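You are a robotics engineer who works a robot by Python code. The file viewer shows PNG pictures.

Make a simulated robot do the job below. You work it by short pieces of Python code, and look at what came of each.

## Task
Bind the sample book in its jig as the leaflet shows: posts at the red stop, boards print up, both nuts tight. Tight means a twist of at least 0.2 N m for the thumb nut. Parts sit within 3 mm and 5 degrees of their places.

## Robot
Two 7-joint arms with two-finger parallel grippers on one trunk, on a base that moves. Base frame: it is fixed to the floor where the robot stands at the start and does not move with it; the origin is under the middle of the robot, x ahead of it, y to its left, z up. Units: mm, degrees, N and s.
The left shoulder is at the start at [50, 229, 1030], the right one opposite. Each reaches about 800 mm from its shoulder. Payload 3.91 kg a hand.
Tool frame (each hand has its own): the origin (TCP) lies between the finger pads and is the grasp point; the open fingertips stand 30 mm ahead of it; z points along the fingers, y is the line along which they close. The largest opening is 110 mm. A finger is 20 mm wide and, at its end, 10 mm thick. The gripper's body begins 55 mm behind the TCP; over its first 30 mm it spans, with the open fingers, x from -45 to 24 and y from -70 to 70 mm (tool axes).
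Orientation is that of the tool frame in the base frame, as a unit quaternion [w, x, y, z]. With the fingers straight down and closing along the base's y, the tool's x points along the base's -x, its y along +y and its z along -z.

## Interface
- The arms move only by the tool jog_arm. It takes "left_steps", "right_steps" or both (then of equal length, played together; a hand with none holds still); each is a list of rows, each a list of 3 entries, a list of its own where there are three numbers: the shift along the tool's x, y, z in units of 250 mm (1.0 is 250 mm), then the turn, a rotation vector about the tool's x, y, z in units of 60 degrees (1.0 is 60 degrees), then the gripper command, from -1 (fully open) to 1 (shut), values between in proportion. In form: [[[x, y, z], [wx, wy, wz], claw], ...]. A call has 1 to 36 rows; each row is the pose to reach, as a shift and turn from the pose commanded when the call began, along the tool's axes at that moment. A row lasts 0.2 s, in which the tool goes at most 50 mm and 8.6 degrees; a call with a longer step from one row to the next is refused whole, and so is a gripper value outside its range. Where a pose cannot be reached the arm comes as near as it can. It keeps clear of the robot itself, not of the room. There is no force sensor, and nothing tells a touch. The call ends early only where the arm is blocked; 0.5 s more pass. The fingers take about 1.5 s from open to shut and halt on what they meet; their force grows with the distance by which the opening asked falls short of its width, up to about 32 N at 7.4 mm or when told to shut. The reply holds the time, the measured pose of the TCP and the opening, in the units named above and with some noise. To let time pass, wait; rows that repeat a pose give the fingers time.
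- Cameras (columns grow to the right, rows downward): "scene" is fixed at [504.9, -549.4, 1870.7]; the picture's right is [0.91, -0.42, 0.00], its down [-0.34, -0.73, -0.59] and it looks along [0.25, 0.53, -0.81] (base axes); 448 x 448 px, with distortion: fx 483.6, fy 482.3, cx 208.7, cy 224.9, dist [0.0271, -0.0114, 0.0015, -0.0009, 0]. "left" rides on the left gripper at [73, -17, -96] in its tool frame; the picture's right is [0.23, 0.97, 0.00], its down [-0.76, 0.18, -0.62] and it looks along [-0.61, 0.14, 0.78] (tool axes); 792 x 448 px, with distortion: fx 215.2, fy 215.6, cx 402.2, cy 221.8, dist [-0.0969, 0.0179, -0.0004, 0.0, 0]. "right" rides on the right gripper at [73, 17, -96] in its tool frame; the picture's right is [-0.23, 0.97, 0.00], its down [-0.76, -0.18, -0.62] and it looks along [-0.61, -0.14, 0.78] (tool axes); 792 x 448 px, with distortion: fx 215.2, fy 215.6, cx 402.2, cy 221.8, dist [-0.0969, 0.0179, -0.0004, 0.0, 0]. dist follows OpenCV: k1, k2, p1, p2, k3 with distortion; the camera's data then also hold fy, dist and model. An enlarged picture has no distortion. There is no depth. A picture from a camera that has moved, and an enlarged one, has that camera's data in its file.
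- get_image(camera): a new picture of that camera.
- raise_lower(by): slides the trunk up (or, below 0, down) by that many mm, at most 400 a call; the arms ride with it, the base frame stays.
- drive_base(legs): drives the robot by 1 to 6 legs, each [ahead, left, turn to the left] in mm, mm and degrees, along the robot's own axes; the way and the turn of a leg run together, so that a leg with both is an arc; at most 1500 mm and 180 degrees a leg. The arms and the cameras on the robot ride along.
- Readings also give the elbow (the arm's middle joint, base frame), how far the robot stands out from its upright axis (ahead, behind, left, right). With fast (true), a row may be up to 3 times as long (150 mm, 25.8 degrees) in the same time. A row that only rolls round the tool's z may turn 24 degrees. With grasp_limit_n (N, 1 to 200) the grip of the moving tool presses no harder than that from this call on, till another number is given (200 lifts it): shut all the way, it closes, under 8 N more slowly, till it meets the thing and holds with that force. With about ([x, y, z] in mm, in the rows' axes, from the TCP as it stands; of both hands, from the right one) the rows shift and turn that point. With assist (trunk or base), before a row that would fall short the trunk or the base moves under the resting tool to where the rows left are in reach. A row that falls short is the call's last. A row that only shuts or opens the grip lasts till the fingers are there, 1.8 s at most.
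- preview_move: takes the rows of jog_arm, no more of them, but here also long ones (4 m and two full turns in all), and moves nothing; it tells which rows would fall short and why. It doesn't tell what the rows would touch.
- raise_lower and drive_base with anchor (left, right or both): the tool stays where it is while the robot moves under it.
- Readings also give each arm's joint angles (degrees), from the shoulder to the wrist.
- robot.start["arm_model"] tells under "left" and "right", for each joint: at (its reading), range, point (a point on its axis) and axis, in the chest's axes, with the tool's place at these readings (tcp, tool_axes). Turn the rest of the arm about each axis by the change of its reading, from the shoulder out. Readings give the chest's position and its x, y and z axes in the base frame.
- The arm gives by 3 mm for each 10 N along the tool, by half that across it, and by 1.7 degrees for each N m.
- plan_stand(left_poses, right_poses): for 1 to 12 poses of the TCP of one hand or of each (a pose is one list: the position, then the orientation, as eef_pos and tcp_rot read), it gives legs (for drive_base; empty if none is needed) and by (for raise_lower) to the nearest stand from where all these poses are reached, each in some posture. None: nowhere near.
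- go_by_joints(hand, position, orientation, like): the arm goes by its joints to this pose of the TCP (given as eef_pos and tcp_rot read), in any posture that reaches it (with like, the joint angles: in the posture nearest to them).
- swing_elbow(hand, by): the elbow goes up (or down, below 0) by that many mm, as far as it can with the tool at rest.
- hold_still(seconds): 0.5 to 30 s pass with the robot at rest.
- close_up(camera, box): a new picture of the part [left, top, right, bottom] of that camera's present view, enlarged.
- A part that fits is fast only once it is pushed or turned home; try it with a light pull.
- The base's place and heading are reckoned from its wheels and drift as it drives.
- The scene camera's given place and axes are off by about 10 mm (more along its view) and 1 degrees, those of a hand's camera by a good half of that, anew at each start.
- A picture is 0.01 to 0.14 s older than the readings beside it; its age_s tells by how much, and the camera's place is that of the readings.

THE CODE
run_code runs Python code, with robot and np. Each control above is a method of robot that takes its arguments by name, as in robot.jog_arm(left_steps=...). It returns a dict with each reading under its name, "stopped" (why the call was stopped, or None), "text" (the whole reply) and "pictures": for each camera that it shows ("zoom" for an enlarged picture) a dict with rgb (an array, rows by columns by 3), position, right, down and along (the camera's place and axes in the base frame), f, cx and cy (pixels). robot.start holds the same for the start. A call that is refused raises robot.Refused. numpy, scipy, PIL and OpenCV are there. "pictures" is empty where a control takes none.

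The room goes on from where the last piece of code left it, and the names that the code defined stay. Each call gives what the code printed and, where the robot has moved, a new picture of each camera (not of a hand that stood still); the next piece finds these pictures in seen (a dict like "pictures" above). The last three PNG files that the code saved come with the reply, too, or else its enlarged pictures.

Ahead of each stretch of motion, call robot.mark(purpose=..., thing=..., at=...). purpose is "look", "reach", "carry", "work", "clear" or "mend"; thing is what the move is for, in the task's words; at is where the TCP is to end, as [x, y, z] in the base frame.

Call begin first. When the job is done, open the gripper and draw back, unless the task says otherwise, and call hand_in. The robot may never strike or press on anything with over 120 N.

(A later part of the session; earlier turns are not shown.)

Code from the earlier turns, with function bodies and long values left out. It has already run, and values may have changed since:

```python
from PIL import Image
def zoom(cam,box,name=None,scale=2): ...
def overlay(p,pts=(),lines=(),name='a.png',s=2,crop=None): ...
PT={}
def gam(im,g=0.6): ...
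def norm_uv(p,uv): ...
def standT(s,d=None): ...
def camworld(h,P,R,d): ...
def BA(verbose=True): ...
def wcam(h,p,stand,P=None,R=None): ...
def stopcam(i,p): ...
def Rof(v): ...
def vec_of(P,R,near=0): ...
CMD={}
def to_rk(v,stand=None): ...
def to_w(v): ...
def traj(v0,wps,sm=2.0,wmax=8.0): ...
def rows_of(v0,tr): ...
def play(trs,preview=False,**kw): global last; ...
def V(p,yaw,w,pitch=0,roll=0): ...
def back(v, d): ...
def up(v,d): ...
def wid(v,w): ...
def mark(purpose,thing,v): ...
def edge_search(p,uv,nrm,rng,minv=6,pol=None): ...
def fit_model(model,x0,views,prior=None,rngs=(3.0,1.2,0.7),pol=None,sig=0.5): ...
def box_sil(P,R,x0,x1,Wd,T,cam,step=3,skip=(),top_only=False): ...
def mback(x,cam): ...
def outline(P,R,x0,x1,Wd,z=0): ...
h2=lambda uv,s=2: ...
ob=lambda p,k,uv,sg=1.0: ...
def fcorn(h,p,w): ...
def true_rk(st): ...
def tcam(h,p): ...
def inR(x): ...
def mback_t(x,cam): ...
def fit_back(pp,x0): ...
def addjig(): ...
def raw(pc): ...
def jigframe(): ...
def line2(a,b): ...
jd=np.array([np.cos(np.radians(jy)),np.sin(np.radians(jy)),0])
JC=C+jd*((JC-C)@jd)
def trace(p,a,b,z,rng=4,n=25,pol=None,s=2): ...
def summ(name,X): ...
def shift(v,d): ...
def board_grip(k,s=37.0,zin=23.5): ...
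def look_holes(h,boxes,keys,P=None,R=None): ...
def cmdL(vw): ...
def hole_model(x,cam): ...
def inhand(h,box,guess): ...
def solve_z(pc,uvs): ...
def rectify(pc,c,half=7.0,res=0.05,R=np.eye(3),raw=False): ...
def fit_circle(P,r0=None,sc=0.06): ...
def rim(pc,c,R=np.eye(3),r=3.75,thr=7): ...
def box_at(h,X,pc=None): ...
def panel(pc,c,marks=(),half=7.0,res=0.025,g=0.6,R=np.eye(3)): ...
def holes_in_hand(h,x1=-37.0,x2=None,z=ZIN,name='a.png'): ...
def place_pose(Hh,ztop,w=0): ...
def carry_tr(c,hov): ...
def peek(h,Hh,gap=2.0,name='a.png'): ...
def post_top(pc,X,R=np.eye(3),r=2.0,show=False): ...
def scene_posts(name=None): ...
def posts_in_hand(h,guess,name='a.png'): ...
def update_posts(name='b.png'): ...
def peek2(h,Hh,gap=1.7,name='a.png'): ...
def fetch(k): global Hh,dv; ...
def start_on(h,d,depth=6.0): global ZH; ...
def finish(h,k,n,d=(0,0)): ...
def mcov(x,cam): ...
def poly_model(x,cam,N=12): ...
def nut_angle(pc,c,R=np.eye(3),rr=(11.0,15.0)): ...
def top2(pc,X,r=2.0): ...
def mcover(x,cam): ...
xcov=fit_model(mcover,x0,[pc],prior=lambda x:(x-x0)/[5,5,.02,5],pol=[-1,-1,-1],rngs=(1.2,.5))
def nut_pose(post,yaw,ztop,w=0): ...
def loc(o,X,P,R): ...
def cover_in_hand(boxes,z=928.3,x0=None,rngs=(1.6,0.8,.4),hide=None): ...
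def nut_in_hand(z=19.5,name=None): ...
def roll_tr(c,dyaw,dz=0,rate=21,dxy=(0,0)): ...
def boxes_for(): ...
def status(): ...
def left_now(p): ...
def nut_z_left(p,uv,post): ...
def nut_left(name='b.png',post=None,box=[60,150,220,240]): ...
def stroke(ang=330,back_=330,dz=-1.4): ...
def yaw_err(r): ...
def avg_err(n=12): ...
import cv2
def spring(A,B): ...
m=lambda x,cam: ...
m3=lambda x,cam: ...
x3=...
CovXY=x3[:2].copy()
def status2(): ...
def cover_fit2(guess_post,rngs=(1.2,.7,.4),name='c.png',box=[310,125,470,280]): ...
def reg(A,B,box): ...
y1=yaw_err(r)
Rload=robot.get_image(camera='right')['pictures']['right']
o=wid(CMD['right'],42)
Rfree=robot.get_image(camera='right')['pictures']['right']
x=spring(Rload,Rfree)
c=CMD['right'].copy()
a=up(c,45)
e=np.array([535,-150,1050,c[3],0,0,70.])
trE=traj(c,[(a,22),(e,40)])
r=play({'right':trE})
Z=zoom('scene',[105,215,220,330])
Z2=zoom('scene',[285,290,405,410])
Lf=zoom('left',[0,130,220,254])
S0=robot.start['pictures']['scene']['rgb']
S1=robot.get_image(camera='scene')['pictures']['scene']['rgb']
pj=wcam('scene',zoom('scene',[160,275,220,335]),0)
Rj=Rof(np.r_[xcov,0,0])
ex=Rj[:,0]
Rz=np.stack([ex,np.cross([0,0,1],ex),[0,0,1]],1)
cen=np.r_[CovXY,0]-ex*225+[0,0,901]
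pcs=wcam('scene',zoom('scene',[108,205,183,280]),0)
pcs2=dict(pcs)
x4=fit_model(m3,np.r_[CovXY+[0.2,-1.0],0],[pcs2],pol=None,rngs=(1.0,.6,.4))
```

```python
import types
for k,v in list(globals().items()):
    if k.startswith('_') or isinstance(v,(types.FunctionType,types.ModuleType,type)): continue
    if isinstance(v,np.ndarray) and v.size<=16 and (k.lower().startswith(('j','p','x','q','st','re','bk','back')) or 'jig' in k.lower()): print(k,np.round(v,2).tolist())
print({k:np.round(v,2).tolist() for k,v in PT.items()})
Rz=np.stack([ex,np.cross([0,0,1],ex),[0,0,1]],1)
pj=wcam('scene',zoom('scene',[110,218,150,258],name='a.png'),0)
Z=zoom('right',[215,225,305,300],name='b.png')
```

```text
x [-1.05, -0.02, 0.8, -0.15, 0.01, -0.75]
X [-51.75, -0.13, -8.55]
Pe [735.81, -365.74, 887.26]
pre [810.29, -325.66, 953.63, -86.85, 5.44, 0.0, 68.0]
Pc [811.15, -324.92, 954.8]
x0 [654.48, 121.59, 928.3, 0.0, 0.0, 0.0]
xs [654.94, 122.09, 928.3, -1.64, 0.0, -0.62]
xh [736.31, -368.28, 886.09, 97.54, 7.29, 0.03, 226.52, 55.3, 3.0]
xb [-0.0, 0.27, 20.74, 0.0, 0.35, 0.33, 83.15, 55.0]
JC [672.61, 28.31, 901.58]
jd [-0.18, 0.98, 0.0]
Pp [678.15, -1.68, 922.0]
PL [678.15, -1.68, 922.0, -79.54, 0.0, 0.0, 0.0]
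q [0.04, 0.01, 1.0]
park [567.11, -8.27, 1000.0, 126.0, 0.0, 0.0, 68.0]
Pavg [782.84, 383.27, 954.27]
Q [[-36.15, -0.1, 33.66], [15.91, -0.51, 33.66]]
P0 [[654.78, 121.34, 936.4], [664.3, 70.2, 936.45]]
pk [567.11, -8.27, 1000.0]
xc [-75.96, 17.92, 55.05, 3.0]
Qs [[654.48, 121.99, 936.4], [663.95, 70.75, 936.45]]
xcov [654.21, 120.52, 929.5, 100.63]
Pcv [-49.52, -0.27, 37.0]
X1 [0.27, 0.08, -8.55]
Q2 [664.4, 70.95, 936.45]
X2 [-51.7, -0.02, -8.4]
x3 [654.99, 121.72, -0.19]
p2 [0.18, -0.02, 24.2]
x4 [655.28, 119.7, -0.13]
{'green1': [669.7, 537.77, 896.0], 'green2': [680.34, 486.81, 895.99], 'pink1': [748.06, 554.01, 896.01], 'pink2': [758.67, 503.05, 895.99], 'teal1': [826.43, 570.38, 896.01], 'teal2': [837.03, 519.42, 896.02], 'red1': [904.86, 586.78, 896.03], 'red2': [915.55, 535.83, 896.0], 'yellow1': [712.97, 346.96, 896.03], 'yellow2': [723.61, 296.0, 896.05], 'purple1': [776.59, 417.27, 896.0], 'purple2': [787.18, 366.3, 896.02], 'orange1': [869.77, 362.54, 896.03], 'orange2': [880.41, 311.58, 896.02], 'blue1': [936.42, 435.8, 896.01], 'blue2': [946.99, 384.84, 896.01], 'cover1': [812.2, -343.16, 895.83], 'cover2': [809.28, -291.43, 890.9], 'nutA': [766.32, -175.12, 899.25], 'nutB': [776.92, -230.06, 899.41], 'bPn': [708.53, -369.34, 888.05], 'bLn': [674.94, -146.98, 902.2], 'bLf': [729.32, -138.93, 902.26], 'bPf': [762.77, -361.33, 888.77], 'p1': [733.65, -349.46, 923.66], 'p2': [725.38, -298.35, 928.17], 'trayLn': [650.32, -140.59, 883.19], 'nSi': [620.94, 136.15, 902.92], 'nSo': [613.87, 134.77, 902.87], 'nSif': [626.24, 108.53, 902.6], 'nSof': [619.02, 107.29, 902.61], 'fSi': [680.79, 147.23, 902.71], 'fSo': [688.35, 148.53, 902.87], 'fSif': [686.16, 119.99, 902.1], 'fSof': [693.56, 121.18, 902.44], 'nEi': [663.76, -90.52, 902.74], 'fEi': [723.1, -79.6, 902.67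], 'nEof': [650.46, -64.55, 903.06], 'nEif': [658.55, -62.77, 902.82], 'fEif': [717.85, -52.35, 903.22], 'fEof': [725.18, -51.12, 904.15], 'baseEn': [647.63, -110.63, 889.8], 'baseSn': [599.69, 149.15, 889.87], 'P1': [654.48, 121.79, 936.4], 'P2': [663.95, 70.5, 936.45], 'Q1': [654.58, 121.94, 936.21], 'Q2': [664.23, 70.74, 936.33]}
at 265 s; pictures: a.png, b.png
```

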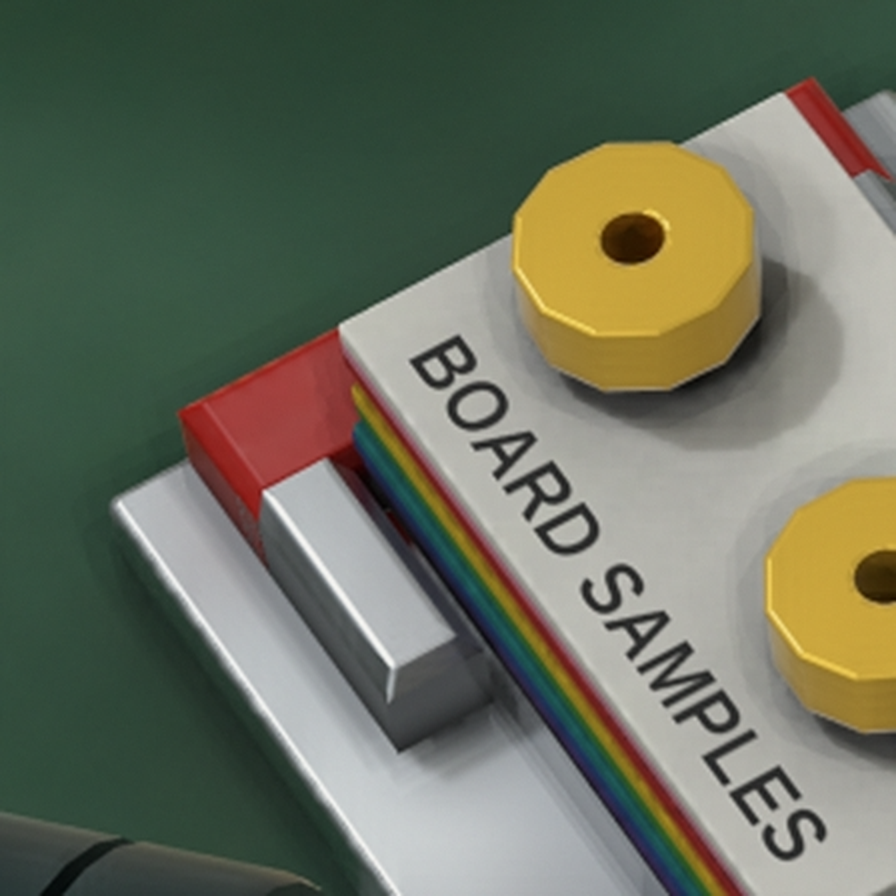

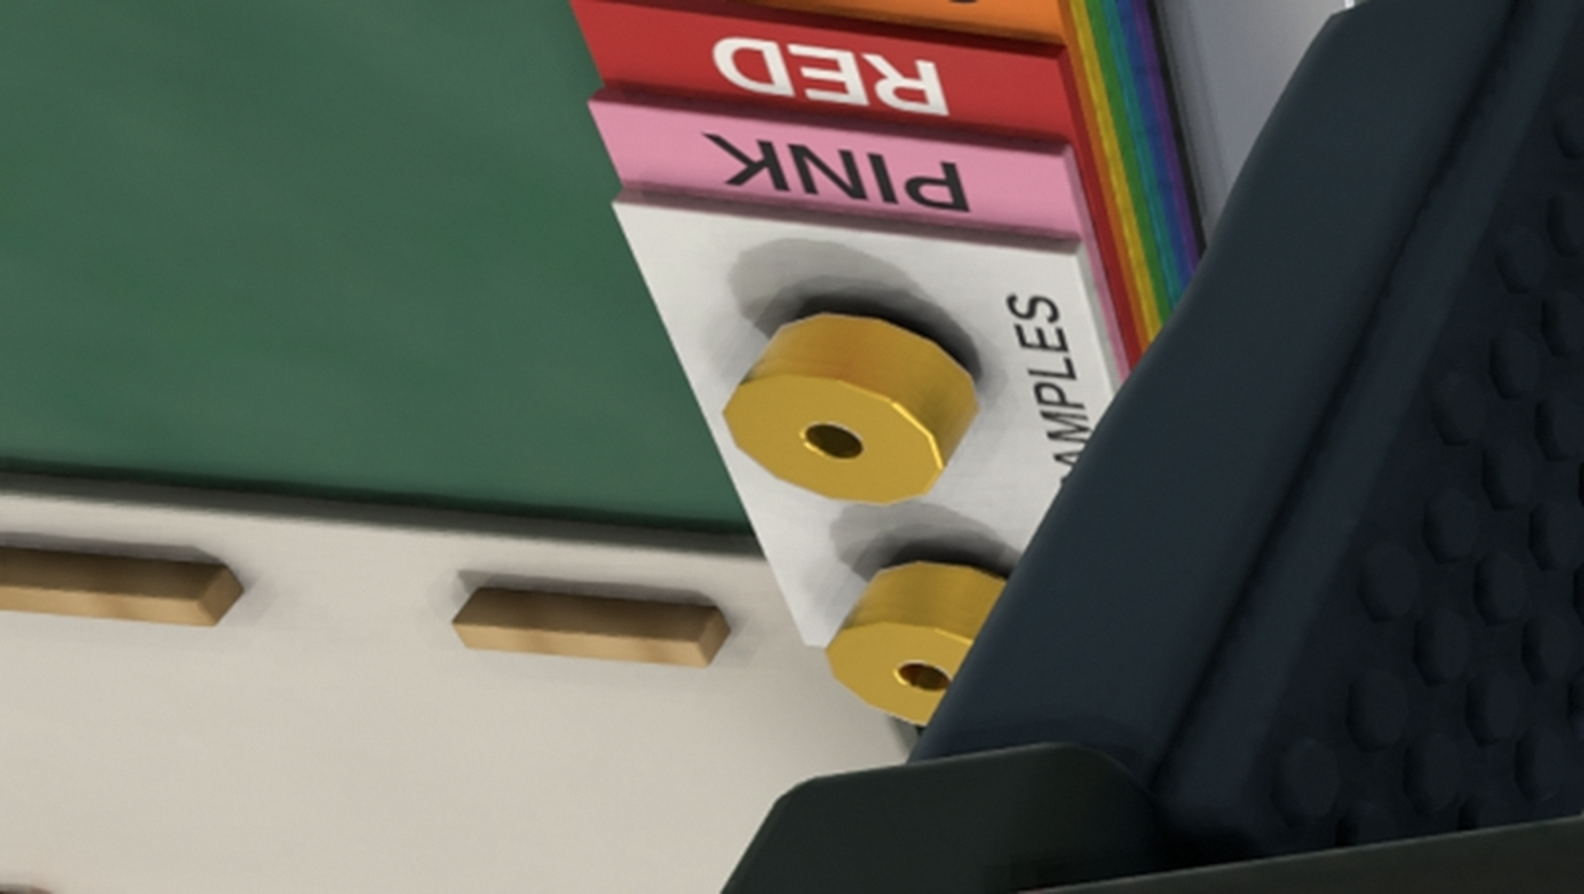

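```python
Z=zoom('scene',[322,336,392,406]);Image.fromarray(gam(Z['rgb'],.75)).resize((1344,1344),Image.BICUBIC).save('a.png')
jd3=np.array(jd,float);jd3/=np.linalg.norm(jd3);jn=np.cross(jd3,[0,0,1]);Rz=np.stack([jd3,jn,[0,0,1]],1)
pj=wcam('scene',zoom('scene',[105,213,165,273]),0)
im=panel(pj,np.r_[JC[:2],901.3]+jd3*110-jn*25,[],half=25,res=0.05,g=0.55,R=Rz)
for s_ in range(105,121,1):
    y=int((25-(s_-110))/0.05);cv2.line(im,(470,y),(490 if s_%5 else 520,y),(0,255,255),1)
    if s_%5==0: cv2.putText(im,str(s_),(420,y+5),0,0.6,(0,255,255),1)
Image.fromarray(im).save('b.png')
for k in ['nSi','fSi','nEi','fEi','nSif','fSif','nEif','fEif','P1']: print(k,np.round(Rz.T@(PT[k]-JC),2))
print('cover hole 1',Rz.T@(np.r_[x4[:2],928.3]-JC))
```

```text
nSi [115.42 -31.24   1.34]
fSi [115.46  29.63   1.13]
nEi [-115.25  -30.27    1.16]
fEi [-115.29   30.07    1.1 ]
nSif [ 87.3  -31.04   1.02]
fSif [87.7  29.97  0.52]
nEif [-87.02 -30.36   1.24]
fEif [-87.54  29.85   1.64]
P1 [95.21 -0.86 34.82]
cover hole 1 [93.02 -0.46 26.72]
at 265 s; pictures: a.png, b.png
```

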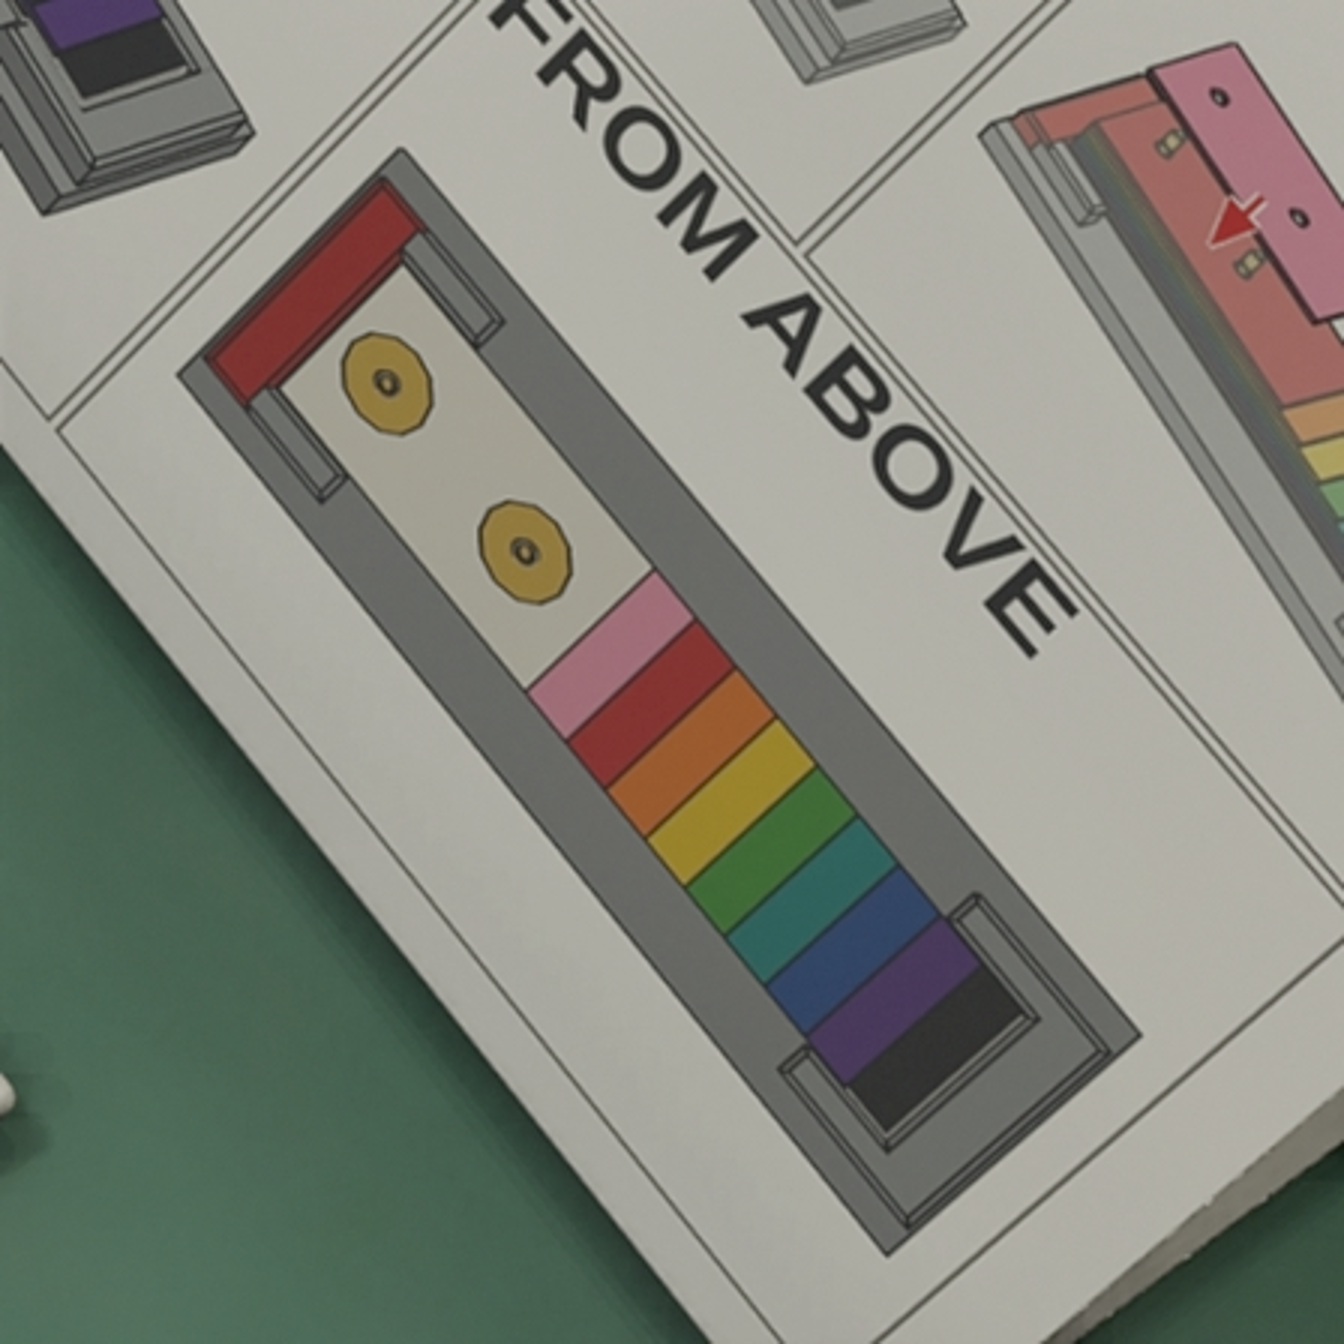

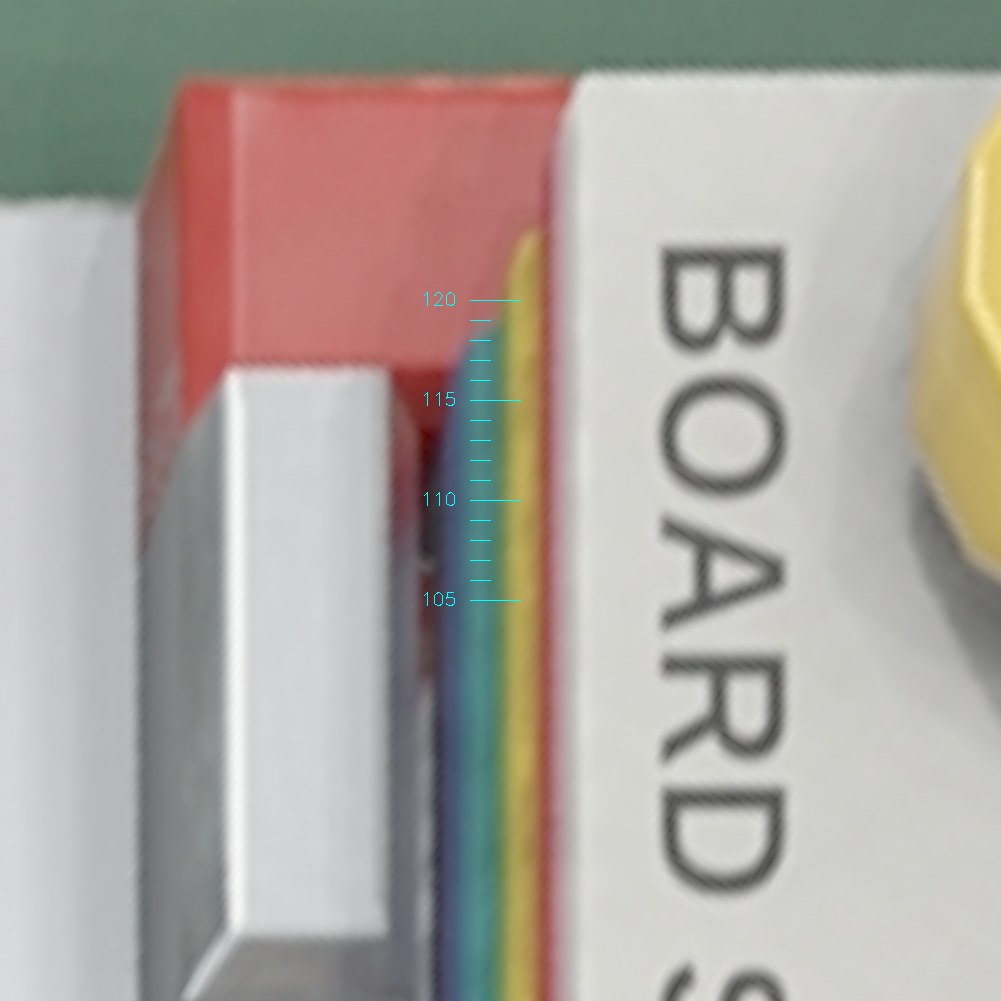

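Request:
hand_in()

```text
Handed in.
```

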